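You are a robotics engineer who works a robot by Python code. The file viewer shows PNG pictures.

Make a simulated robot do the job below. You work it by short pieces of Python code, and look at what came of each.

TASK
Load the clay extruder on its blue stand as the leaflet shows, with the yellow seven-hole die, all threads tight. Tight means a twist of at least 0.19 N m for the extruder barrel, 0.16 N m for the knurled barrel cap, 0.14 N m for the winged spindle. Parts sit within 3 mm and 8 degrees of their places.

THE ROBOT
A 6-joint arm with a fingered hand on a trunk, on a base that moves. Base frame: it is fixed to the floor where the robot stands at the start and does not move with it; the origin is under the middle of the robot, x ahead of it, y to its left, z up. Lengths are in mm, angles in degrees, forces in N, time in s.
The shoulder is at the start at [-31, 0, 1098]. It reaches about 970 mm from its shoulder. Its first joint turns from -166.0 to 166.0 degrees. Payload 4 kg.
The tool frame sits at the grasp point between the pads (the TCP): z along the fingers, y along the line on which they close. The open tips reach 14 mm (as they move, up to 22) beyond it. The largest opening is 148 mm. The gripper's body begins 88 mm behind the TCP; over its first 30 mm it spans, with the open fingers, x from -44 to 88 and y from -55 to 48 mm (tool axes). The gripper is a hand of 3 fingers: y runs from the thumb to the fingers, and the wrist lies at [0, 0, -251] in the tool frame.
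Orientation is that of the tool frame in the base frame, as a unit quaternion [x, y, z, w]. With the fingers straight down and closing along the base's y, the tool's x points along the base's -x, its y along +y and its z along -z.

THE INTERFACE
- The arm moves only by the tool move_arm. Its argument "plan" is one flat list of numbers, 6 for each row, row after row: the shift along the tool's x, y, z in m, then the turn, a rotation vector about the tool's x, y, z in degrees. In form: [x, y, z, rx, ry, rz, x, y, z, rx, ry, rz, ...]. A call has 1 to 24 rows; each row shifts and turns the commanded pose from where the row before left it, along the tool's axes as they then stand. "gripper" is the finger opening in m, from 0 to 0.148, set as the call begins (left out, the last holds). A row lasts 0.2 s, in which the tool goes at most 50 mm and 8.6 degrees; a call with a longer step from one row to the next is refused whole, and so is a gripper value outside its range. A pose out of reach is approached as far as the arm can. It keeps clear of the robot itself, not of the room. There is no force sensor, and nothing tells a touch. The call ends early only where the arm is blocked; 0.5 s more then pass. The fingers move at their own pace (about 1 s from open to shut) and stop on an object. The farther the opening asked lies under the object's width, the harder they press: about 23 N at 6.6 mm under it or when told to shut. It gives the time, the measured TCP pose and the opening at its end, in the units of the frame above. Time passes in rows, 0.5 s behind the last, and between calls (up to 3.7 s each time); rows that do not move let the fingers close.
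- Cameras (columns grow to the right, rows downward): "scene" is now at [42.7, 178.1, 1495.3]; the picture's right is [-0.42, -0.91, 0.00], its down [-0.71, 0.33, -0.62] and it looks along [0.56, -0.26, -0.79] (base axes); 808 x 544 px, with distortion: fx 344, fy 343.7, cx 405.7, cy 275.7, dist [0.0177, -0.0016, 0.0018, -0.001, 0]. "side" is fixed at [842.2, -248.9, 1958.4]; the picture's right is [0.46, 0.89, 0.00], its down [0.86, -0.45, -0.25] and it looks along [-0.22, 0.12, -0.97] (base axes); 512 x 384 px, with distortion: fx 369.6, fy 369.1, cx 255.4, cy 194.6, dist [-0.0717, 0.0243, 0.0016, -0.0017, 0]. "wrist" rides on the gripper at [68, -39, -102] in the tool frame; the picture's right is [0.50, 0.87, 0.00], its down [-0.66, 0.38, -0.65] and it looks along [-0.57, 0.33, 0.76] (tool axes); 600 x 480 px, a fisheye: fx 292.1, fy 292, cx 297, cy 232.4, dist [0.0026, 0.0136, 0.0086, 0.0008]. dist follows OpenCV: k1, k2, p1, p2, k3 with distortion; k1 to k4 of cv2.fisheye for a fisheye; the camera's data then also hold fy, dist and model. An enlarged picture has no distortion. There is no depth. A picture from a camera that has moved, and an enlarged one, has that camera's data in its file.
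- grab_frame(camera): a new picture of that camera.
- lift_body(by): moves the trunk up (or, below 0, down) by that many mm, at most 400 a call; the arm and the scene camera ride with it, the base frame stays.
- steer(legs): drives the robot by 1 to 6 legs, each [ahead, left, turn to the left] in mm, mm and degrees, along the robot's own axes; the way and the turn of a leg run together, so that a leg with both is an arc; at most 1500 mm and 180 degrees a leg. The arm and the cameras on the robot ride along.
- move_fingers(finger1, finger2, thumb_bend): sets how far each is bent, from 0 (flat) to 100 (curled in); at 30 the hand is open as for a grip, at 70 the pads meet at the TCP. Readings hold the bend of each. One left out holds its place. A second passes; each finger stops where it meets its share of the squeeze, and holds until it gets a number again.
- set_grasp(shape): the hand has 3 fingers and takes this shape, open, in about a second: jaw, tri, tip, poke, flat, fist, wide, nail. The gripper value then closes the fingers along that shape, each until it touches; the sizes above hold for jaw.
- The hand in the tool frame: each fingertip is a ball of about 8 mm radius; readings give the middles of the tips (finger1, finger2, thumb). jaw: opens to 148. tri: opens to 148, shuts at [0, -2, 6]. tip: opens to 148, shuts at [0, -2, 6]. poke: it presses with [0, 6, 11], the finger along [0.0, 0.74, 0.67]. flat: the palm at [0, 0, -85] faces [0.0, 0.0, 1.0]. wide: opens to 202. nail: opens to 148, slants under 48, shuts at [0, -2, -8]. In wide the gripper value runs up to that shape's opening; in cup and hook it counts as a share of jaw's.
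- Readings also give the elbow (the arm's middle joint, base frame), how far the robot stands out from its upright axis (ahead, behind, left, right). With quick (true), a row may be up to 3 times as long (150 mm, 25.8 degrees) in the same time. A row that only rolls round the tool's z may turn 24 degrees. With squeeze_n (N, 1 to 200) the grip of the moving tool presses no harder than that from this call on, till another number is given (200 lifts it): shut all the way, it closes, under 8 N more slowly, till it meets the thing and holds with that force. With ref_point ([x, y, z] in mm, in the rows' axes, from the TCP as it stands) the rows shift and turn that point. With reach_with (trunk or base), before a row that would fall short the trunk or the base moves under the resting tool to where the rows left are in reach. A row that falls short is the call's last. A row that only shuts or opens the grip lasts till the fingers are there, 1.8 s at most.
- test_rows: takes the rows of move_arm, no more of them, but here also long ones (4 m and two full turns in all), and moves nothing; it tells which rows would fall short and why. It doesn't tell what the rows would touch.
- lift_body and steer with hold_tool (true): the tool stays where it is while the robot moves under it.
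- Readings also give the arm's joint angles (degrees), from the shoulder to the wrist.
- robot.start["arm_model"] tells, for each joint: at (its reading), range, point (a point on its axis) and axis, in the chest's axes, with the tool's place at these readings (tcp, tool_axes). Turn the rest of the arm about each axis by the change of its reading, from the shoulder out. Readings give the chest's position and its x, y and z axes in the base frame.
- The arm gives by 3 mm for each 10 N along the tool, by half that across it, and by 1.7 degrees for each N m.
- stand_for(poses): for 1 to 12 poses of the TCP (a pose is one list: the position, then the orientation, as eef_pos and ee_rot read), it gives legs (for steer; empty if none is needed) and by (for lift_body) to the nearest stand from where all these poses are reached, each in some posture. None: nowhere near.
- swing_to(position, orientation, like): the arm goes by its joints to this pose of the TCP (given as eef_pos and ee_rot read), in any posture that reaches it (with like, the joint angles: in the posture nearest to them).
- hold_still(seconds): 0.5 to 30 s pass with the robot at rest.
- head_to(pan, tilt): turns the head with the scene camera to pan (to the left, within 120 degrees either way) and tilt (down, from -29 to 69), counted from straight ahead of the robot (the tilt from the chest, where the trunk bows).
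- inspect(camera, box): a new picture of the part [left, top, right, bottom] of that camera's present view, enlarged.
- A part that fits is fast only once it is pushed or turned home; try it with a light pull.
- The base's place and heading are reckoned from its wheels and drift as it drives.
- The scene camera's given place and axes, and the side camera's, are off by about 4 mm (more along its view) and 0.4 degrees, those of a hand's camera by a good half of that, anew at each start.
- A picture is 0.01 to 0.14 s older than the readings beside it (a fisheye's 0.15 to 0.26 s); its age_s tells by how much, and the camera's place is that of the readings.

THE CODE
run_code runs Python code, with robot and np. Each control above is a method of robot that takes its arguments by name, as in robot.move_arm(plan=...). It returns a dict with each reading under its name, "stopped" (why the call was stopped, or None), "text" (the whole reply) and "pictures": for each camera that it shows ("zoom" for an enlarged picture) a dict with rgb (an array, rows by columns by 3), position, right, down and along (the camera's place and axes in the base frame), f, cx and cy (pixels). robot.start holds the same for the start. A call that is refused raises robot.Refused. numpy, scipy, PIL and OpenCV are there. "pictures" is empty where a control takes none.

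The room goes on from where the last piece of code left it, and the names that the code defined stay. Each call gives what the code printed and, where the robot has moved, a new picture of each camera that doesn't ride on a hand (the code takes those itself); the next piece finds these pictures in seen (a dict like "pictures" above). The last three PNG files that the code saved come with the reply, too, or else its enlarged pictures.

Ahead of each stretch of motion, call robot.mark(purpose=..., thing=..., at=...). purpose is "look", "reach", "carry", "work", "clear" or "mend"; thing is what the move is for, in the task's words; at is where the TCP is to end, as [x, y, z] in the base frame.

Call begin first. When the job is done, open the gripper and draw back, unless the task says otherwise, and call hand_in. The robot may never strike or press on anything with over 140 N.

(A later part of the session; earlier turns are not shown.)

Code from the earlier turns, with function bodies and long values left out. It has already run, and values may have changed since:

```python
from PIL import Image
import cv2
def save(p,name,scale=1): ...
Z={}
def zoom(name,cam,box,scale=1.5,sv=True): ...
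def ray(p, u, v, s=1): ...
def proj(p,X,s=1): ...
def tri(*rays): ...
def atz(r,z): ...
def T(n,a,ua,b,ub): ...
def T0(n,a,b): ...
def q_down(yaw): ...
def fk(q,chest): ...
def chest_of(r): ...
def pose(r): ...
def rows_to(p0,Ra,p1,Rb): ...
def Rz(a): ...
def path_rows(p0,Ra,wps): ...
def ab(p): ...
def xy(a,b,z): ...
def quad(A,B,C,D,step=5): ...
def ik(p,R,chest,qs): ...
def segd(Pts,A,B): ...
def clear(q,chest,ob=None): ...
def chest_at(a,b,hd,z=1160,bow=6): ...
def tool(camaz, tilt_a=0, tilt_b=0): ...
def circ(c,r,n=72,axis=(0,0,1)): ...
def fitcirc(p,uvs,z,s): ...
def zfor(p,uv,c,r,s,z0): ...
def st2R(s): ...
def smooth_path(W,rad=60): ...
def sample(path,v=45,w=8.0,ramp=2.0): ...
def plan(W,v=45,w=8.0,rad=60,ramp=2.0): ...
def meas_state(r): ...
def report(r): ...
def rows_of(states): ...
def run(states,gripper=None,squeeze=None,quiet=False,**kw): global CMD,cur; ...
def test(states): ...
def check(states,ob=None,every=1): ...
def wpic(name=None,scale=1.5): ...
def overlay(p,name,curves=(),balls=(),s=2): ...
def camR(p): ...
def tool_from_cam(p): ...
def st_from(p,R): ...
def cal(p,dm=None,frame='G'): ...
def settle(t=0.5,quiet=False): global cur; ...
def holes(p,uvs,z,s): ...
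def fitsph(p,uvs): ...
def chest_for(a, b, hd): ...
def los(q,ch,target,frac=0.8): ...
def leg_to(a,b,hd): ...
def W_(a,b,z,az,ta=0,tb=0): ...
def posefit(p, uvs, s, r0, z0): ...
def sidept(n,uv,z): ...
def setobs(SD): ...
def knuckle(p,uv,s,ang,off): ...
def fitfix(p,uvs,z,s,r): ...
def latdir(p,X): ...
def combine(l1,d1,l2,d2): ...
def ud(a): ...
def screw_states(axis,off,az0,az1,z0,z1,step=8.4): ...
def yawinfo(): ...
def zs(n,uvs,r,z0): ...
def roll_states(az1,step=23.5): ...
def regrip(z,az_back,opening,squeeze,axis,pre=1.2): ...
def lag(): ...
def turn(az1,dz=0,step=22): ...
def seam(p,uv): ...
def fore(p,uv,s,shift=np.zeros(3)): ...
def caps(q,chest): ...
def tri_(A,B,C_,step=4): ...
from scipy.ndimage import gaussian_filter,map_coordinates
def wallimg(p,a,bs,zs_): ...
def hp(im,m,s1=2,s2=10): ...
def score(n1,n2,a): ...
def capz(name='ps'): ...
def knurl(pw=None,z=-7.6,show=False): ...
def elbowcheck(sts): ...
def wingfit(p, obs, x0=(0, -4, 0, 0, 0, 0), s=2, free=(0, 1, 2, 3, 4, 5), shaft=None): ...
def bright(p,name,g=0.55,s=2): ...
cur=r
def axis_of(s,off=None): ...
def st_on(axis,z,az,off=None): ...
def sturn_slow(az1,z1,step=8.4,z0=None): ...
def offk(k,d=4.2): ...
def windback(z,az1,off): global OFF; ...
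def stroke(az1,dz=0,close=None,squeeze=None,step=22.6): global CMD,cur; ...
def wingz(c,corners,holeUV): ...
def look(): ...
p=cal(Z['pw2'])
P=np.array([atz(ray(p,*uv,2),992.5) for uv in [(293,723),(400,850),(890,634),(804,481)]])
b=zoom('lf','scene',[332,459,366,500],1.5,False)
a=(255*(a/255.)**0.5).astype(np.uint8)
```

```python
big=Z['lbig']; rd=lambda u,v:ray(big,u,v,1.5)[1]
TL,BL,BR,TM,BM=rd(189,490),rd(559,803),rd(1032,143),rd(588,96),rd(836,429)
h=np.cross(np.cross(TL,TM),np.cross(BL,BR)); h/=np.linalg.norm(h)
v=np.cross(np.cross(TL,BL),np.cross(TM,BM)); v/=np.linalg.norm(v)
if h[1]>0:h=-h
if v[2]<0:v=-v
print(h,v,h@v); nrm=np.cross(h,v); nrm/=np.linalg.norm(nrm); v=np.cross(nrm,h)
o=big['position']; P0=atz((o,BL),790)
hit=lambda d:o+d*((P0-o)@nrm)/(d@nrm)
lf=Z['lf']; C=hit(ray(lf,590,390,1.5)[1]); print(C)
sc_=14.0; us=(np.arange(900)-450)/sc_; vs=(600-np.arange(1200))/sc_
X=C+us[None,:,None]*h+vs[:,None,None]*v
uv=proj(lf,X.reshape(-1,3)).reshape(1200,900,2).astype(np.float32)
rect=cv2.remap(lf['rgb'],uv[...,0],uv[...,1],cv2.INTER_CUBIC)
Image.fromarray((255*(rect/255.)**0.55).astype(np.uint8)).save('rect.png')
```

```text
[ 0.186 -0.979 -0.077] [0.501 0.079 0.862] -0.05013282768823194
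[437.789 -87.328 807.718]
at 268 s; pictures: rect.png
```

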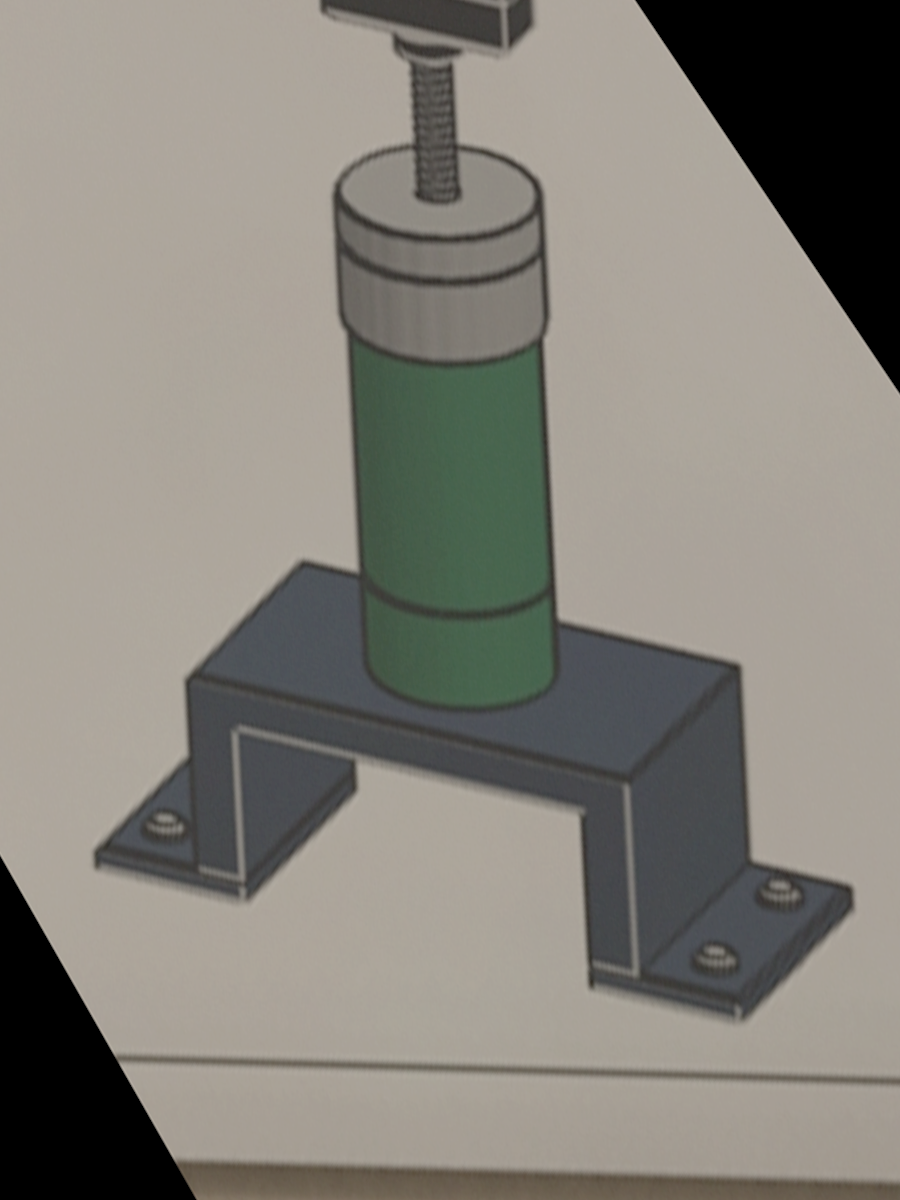

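```python
h=np.array([0.191,-0.9816,0]); v=np.array([0.9816*0.5,0.191*0.5,0.866]); nrm=np.cross(h,v)
C=hit(ray(lf,545,330,1.5)[1])
sc_=16.0; us=(np.arange(900)-450)/sc_; vs=(620-np.arange(1240))/sc_
X=C+us[None,:,None]*h+vs[:,None,None]*v
uv=proj(lf,X.reshape(-1,3)).reshape(1240,900,2).astype(np.float32)
rect=cv2.remap(lf['rgb'],uv[...,0],uv[...,1],cv2.INTER_CUBIC)
Image.fromarray((255*(rect/255.)**0.55).astype(np.uint8)).save('rect.png')
```

```text
at 268 s; pictures: rect.png
```

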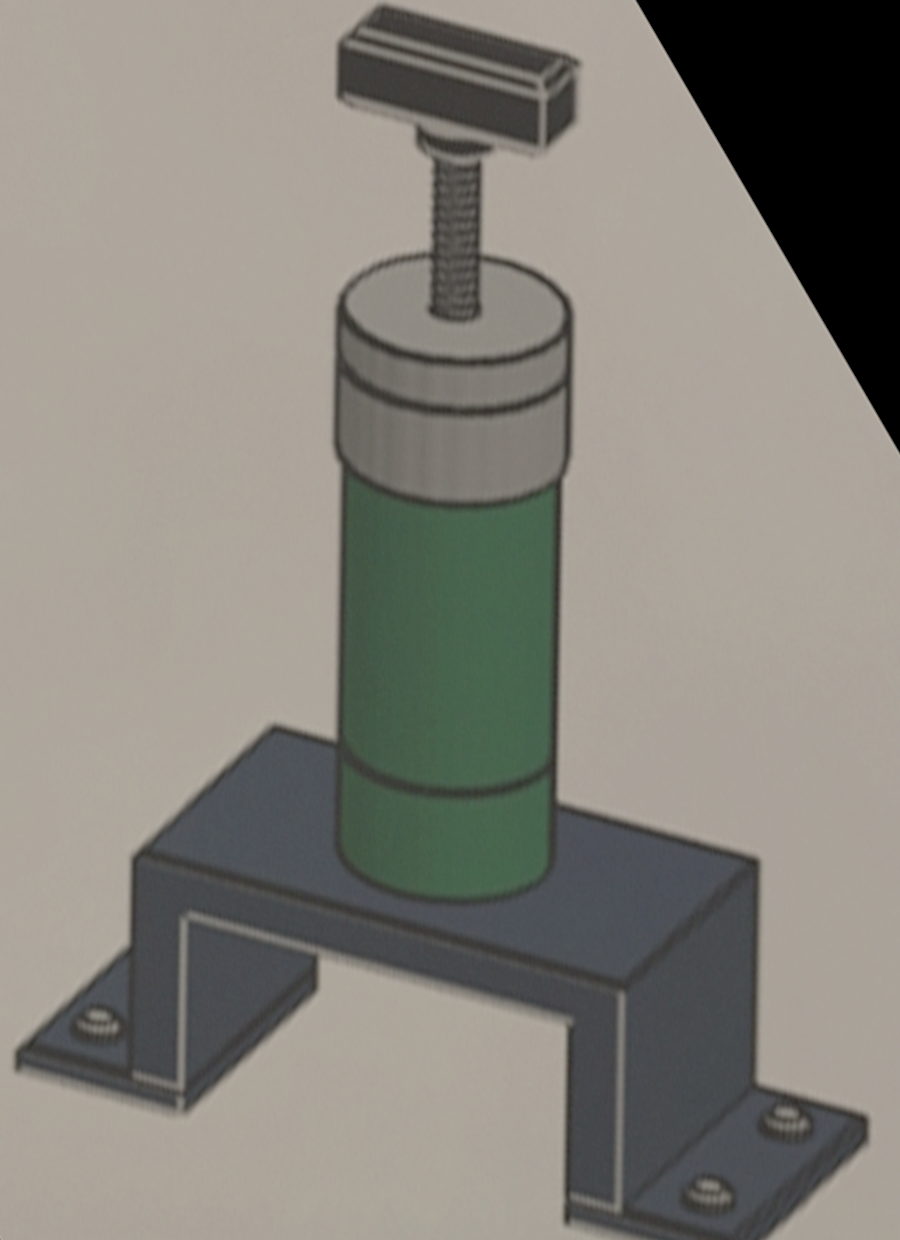

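```python
robot.mark(purpose='clear',thing='winged spindle',at=[570,-525,1095])
HELD=None; KN=[70,-43]; TIP=[53,6]
sts=plan([[581,-536.3,1045,-95,0,0],[570,-525,1095,-90,0,0]],v=28,rad=30); check(sts)
run(sts,gripper=90); settle()
c=zoom('fin','scene',[420,240,490,335],1.5,True)
s=zoom('fins','side',[150,0,512,272],2,True)
a=zoom('finw','wrist',[220,10,380,190],1.5,True)
```

```text
6 rows; end q [ 58.  10.   0. 113.   5.  54. 160.] {'clayleaf': ('f1a', 83.9, array([ 581., -536.,  999.])), 'race': ('f2b', 236.0, array([ 581., -536.,  999.])), 'wall': ('wristh', 443.5, array([ 581., -536.,  999.])), 'raceback': ('f2b', 239.9, array([ 581., -536.,  999.])), 'rib': ('f1b', 383.7, array([ 581., -536.,  999.]))}
t 269.7 stop None | meas [ 569.3   -526.3   1095.3    -89.586    0.216    0.075] | meas-cmd [-0.7   -1.3    0.3    0.414  0.216  0.075] | gap 88.8 | q [58.5, 10.4, 0.0, 113.4, 4.8, 54.0, 159.7]
t 270.2 stop None | meas [ 569.7   -526.1   1095.1    -89.586    0.216    0.075] | meas-cmd [-0.3   -1.1    0.1    0.414  0.216  0.075] | gap 88.8 | q [58.4, 10.4, 0.0, 113.3, 4.8, 54.0, 159.8]
fin (545, 808, 3) 1973.4 121.1 205.0 [ 268.7  -76.8 1561.9] [ 0.465 -0.445 -0.766]
fins (384, 512, 3) 497.8 146.7 276.2 [ 842.2 -248.9 1958.4] [-0.222  0.115 -0.968]
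finw (600, 600, 3) 724.4 289.6 705.6 [ 570.6 -603.9 1197.4] [-0.004  0.654 -0.757]
at 270 s; pictures: scene, side, fin.png, fins.png, finw.png
```

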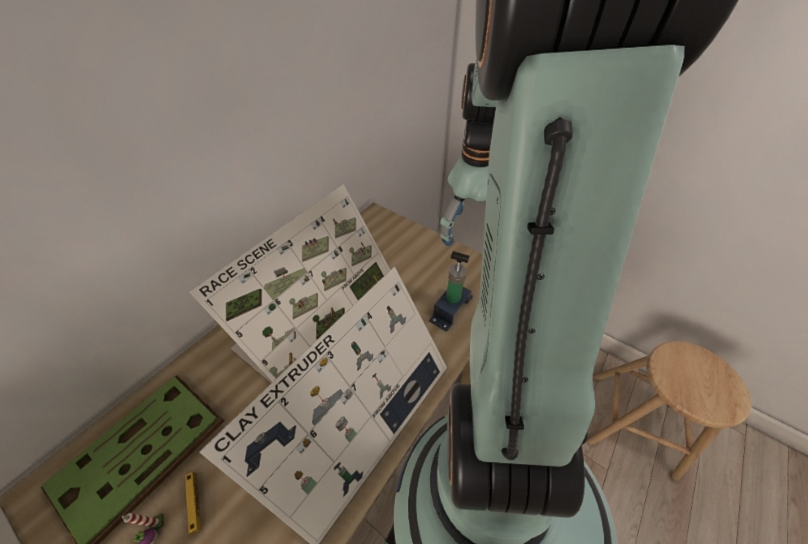

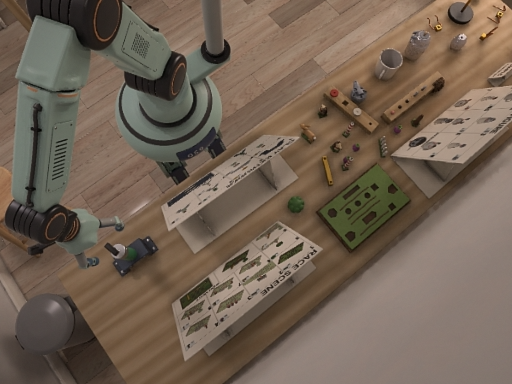

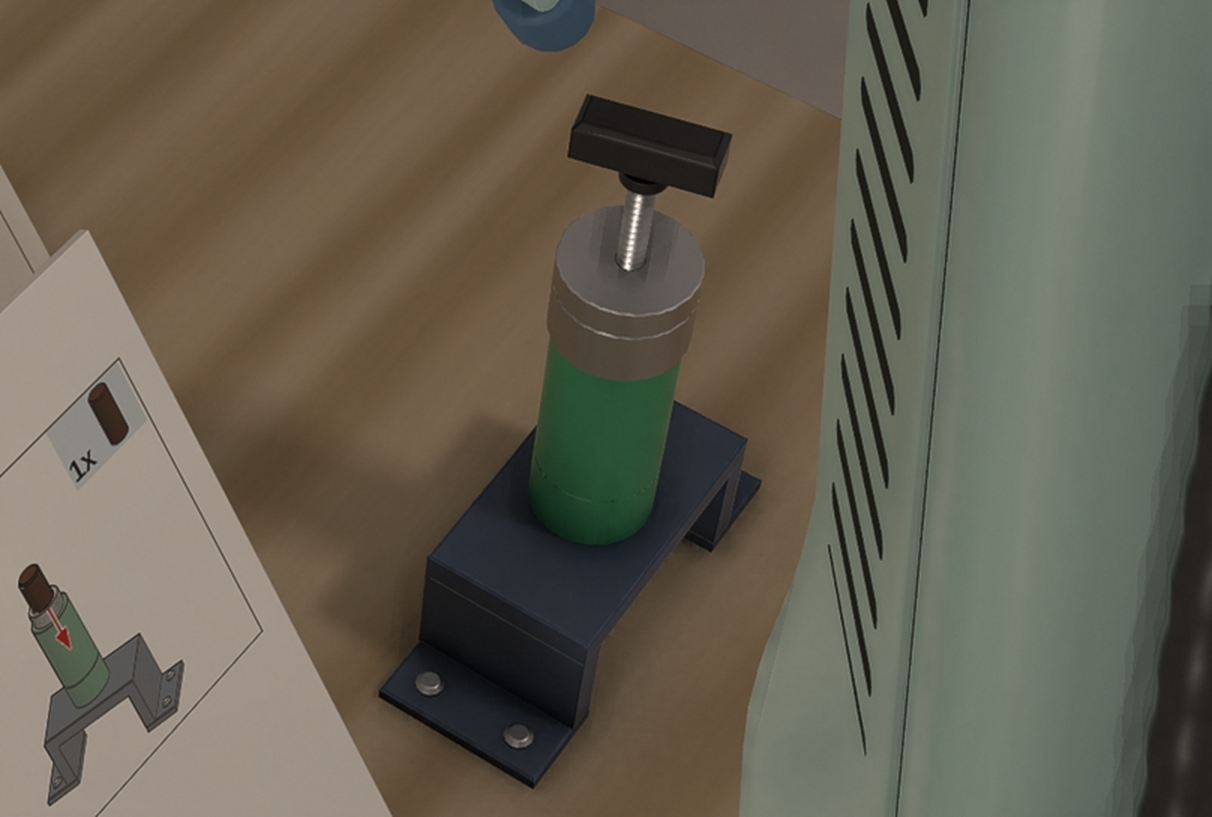

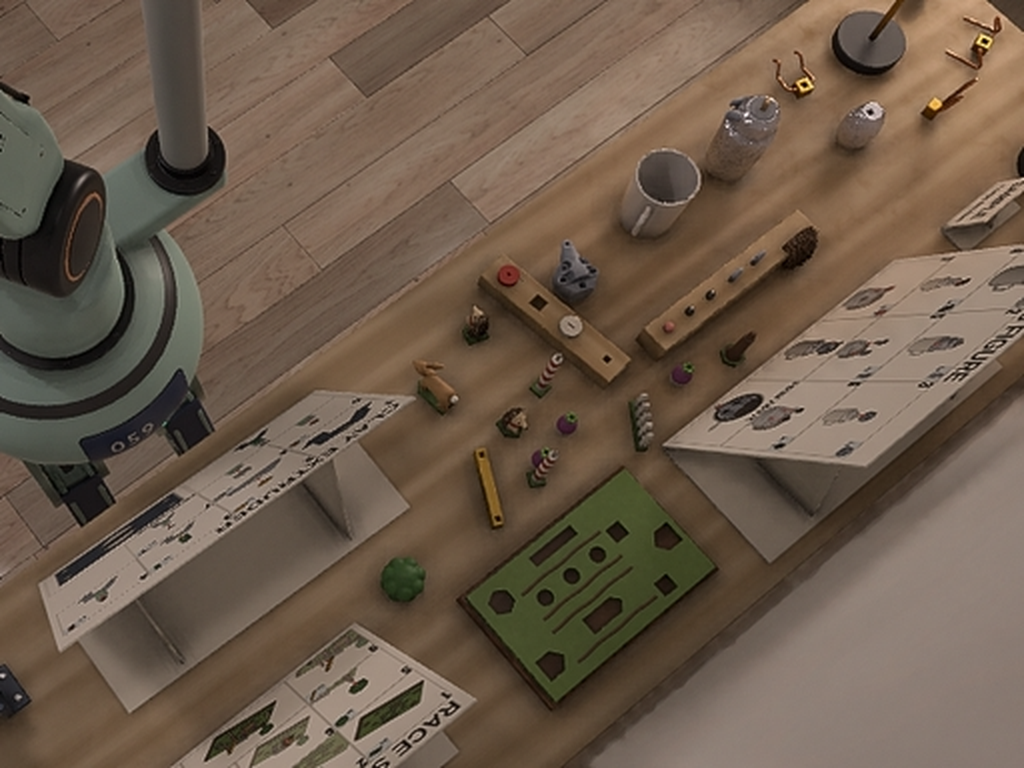

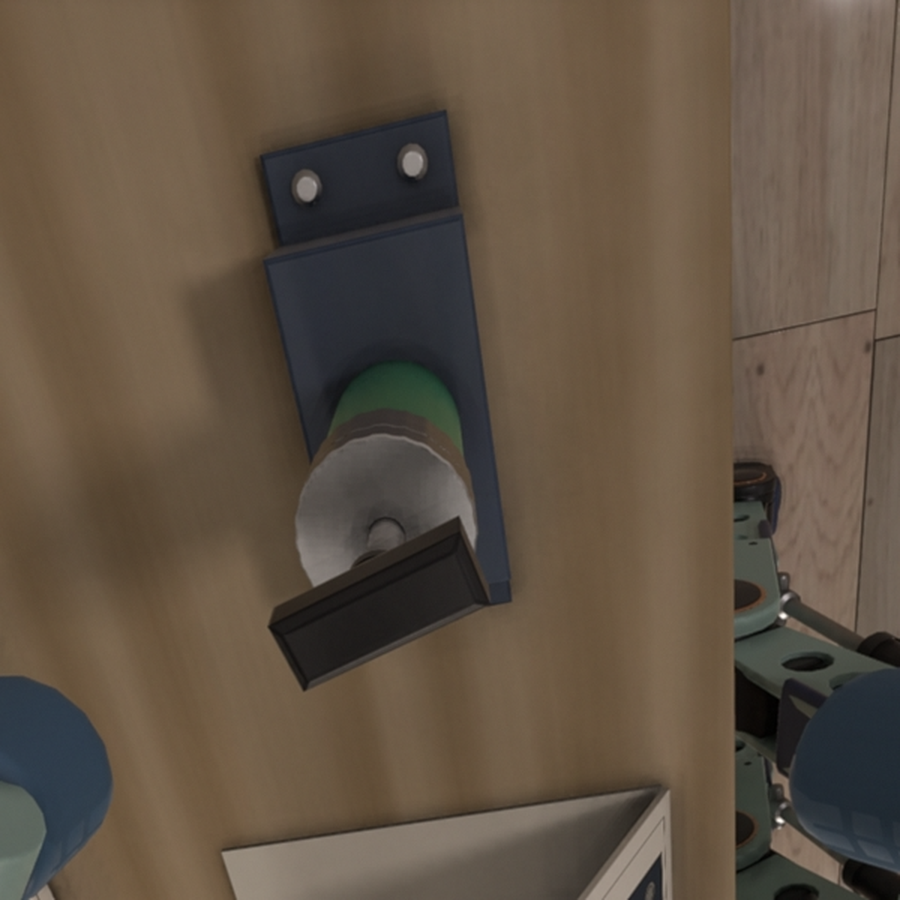

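```python
a=robot.start['pictures']['side']['rgb'].astype(float); b=seen['side']['rgb'].astype(float)
d=np.clip(np.abs(gaussian_filter(a-b*(a.mean()/b.mean()),(0.7,0.7,0))).sum(2)*3,0,255).astype(np.uint8)
im=np.concatenate([a[:280,150:].astype(np.uint8),np.repeat(d[:280,150:,None],3,2)],0)
Image.fromarray(im).resize((im.shape[1]*2,im.shape[0]*2),Image.LANCZOS).save('diff.png')
```

```text
at 270 s; pictures: diff.png
```

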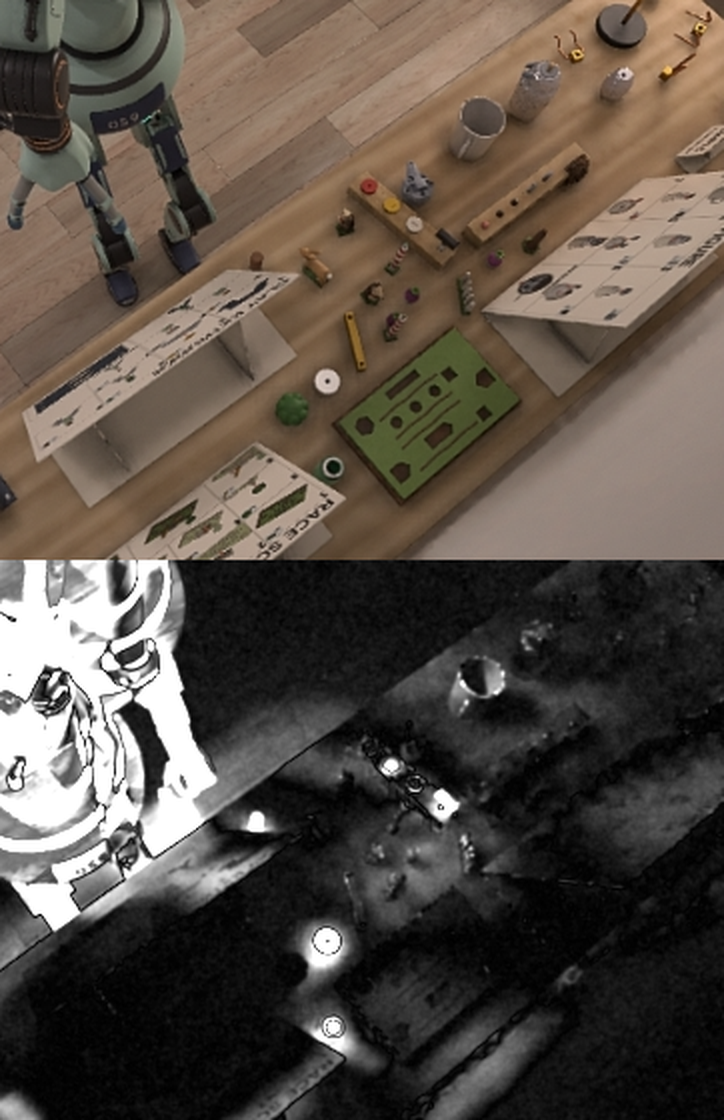

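Request:
hand_in()

```text
Handed in.
```

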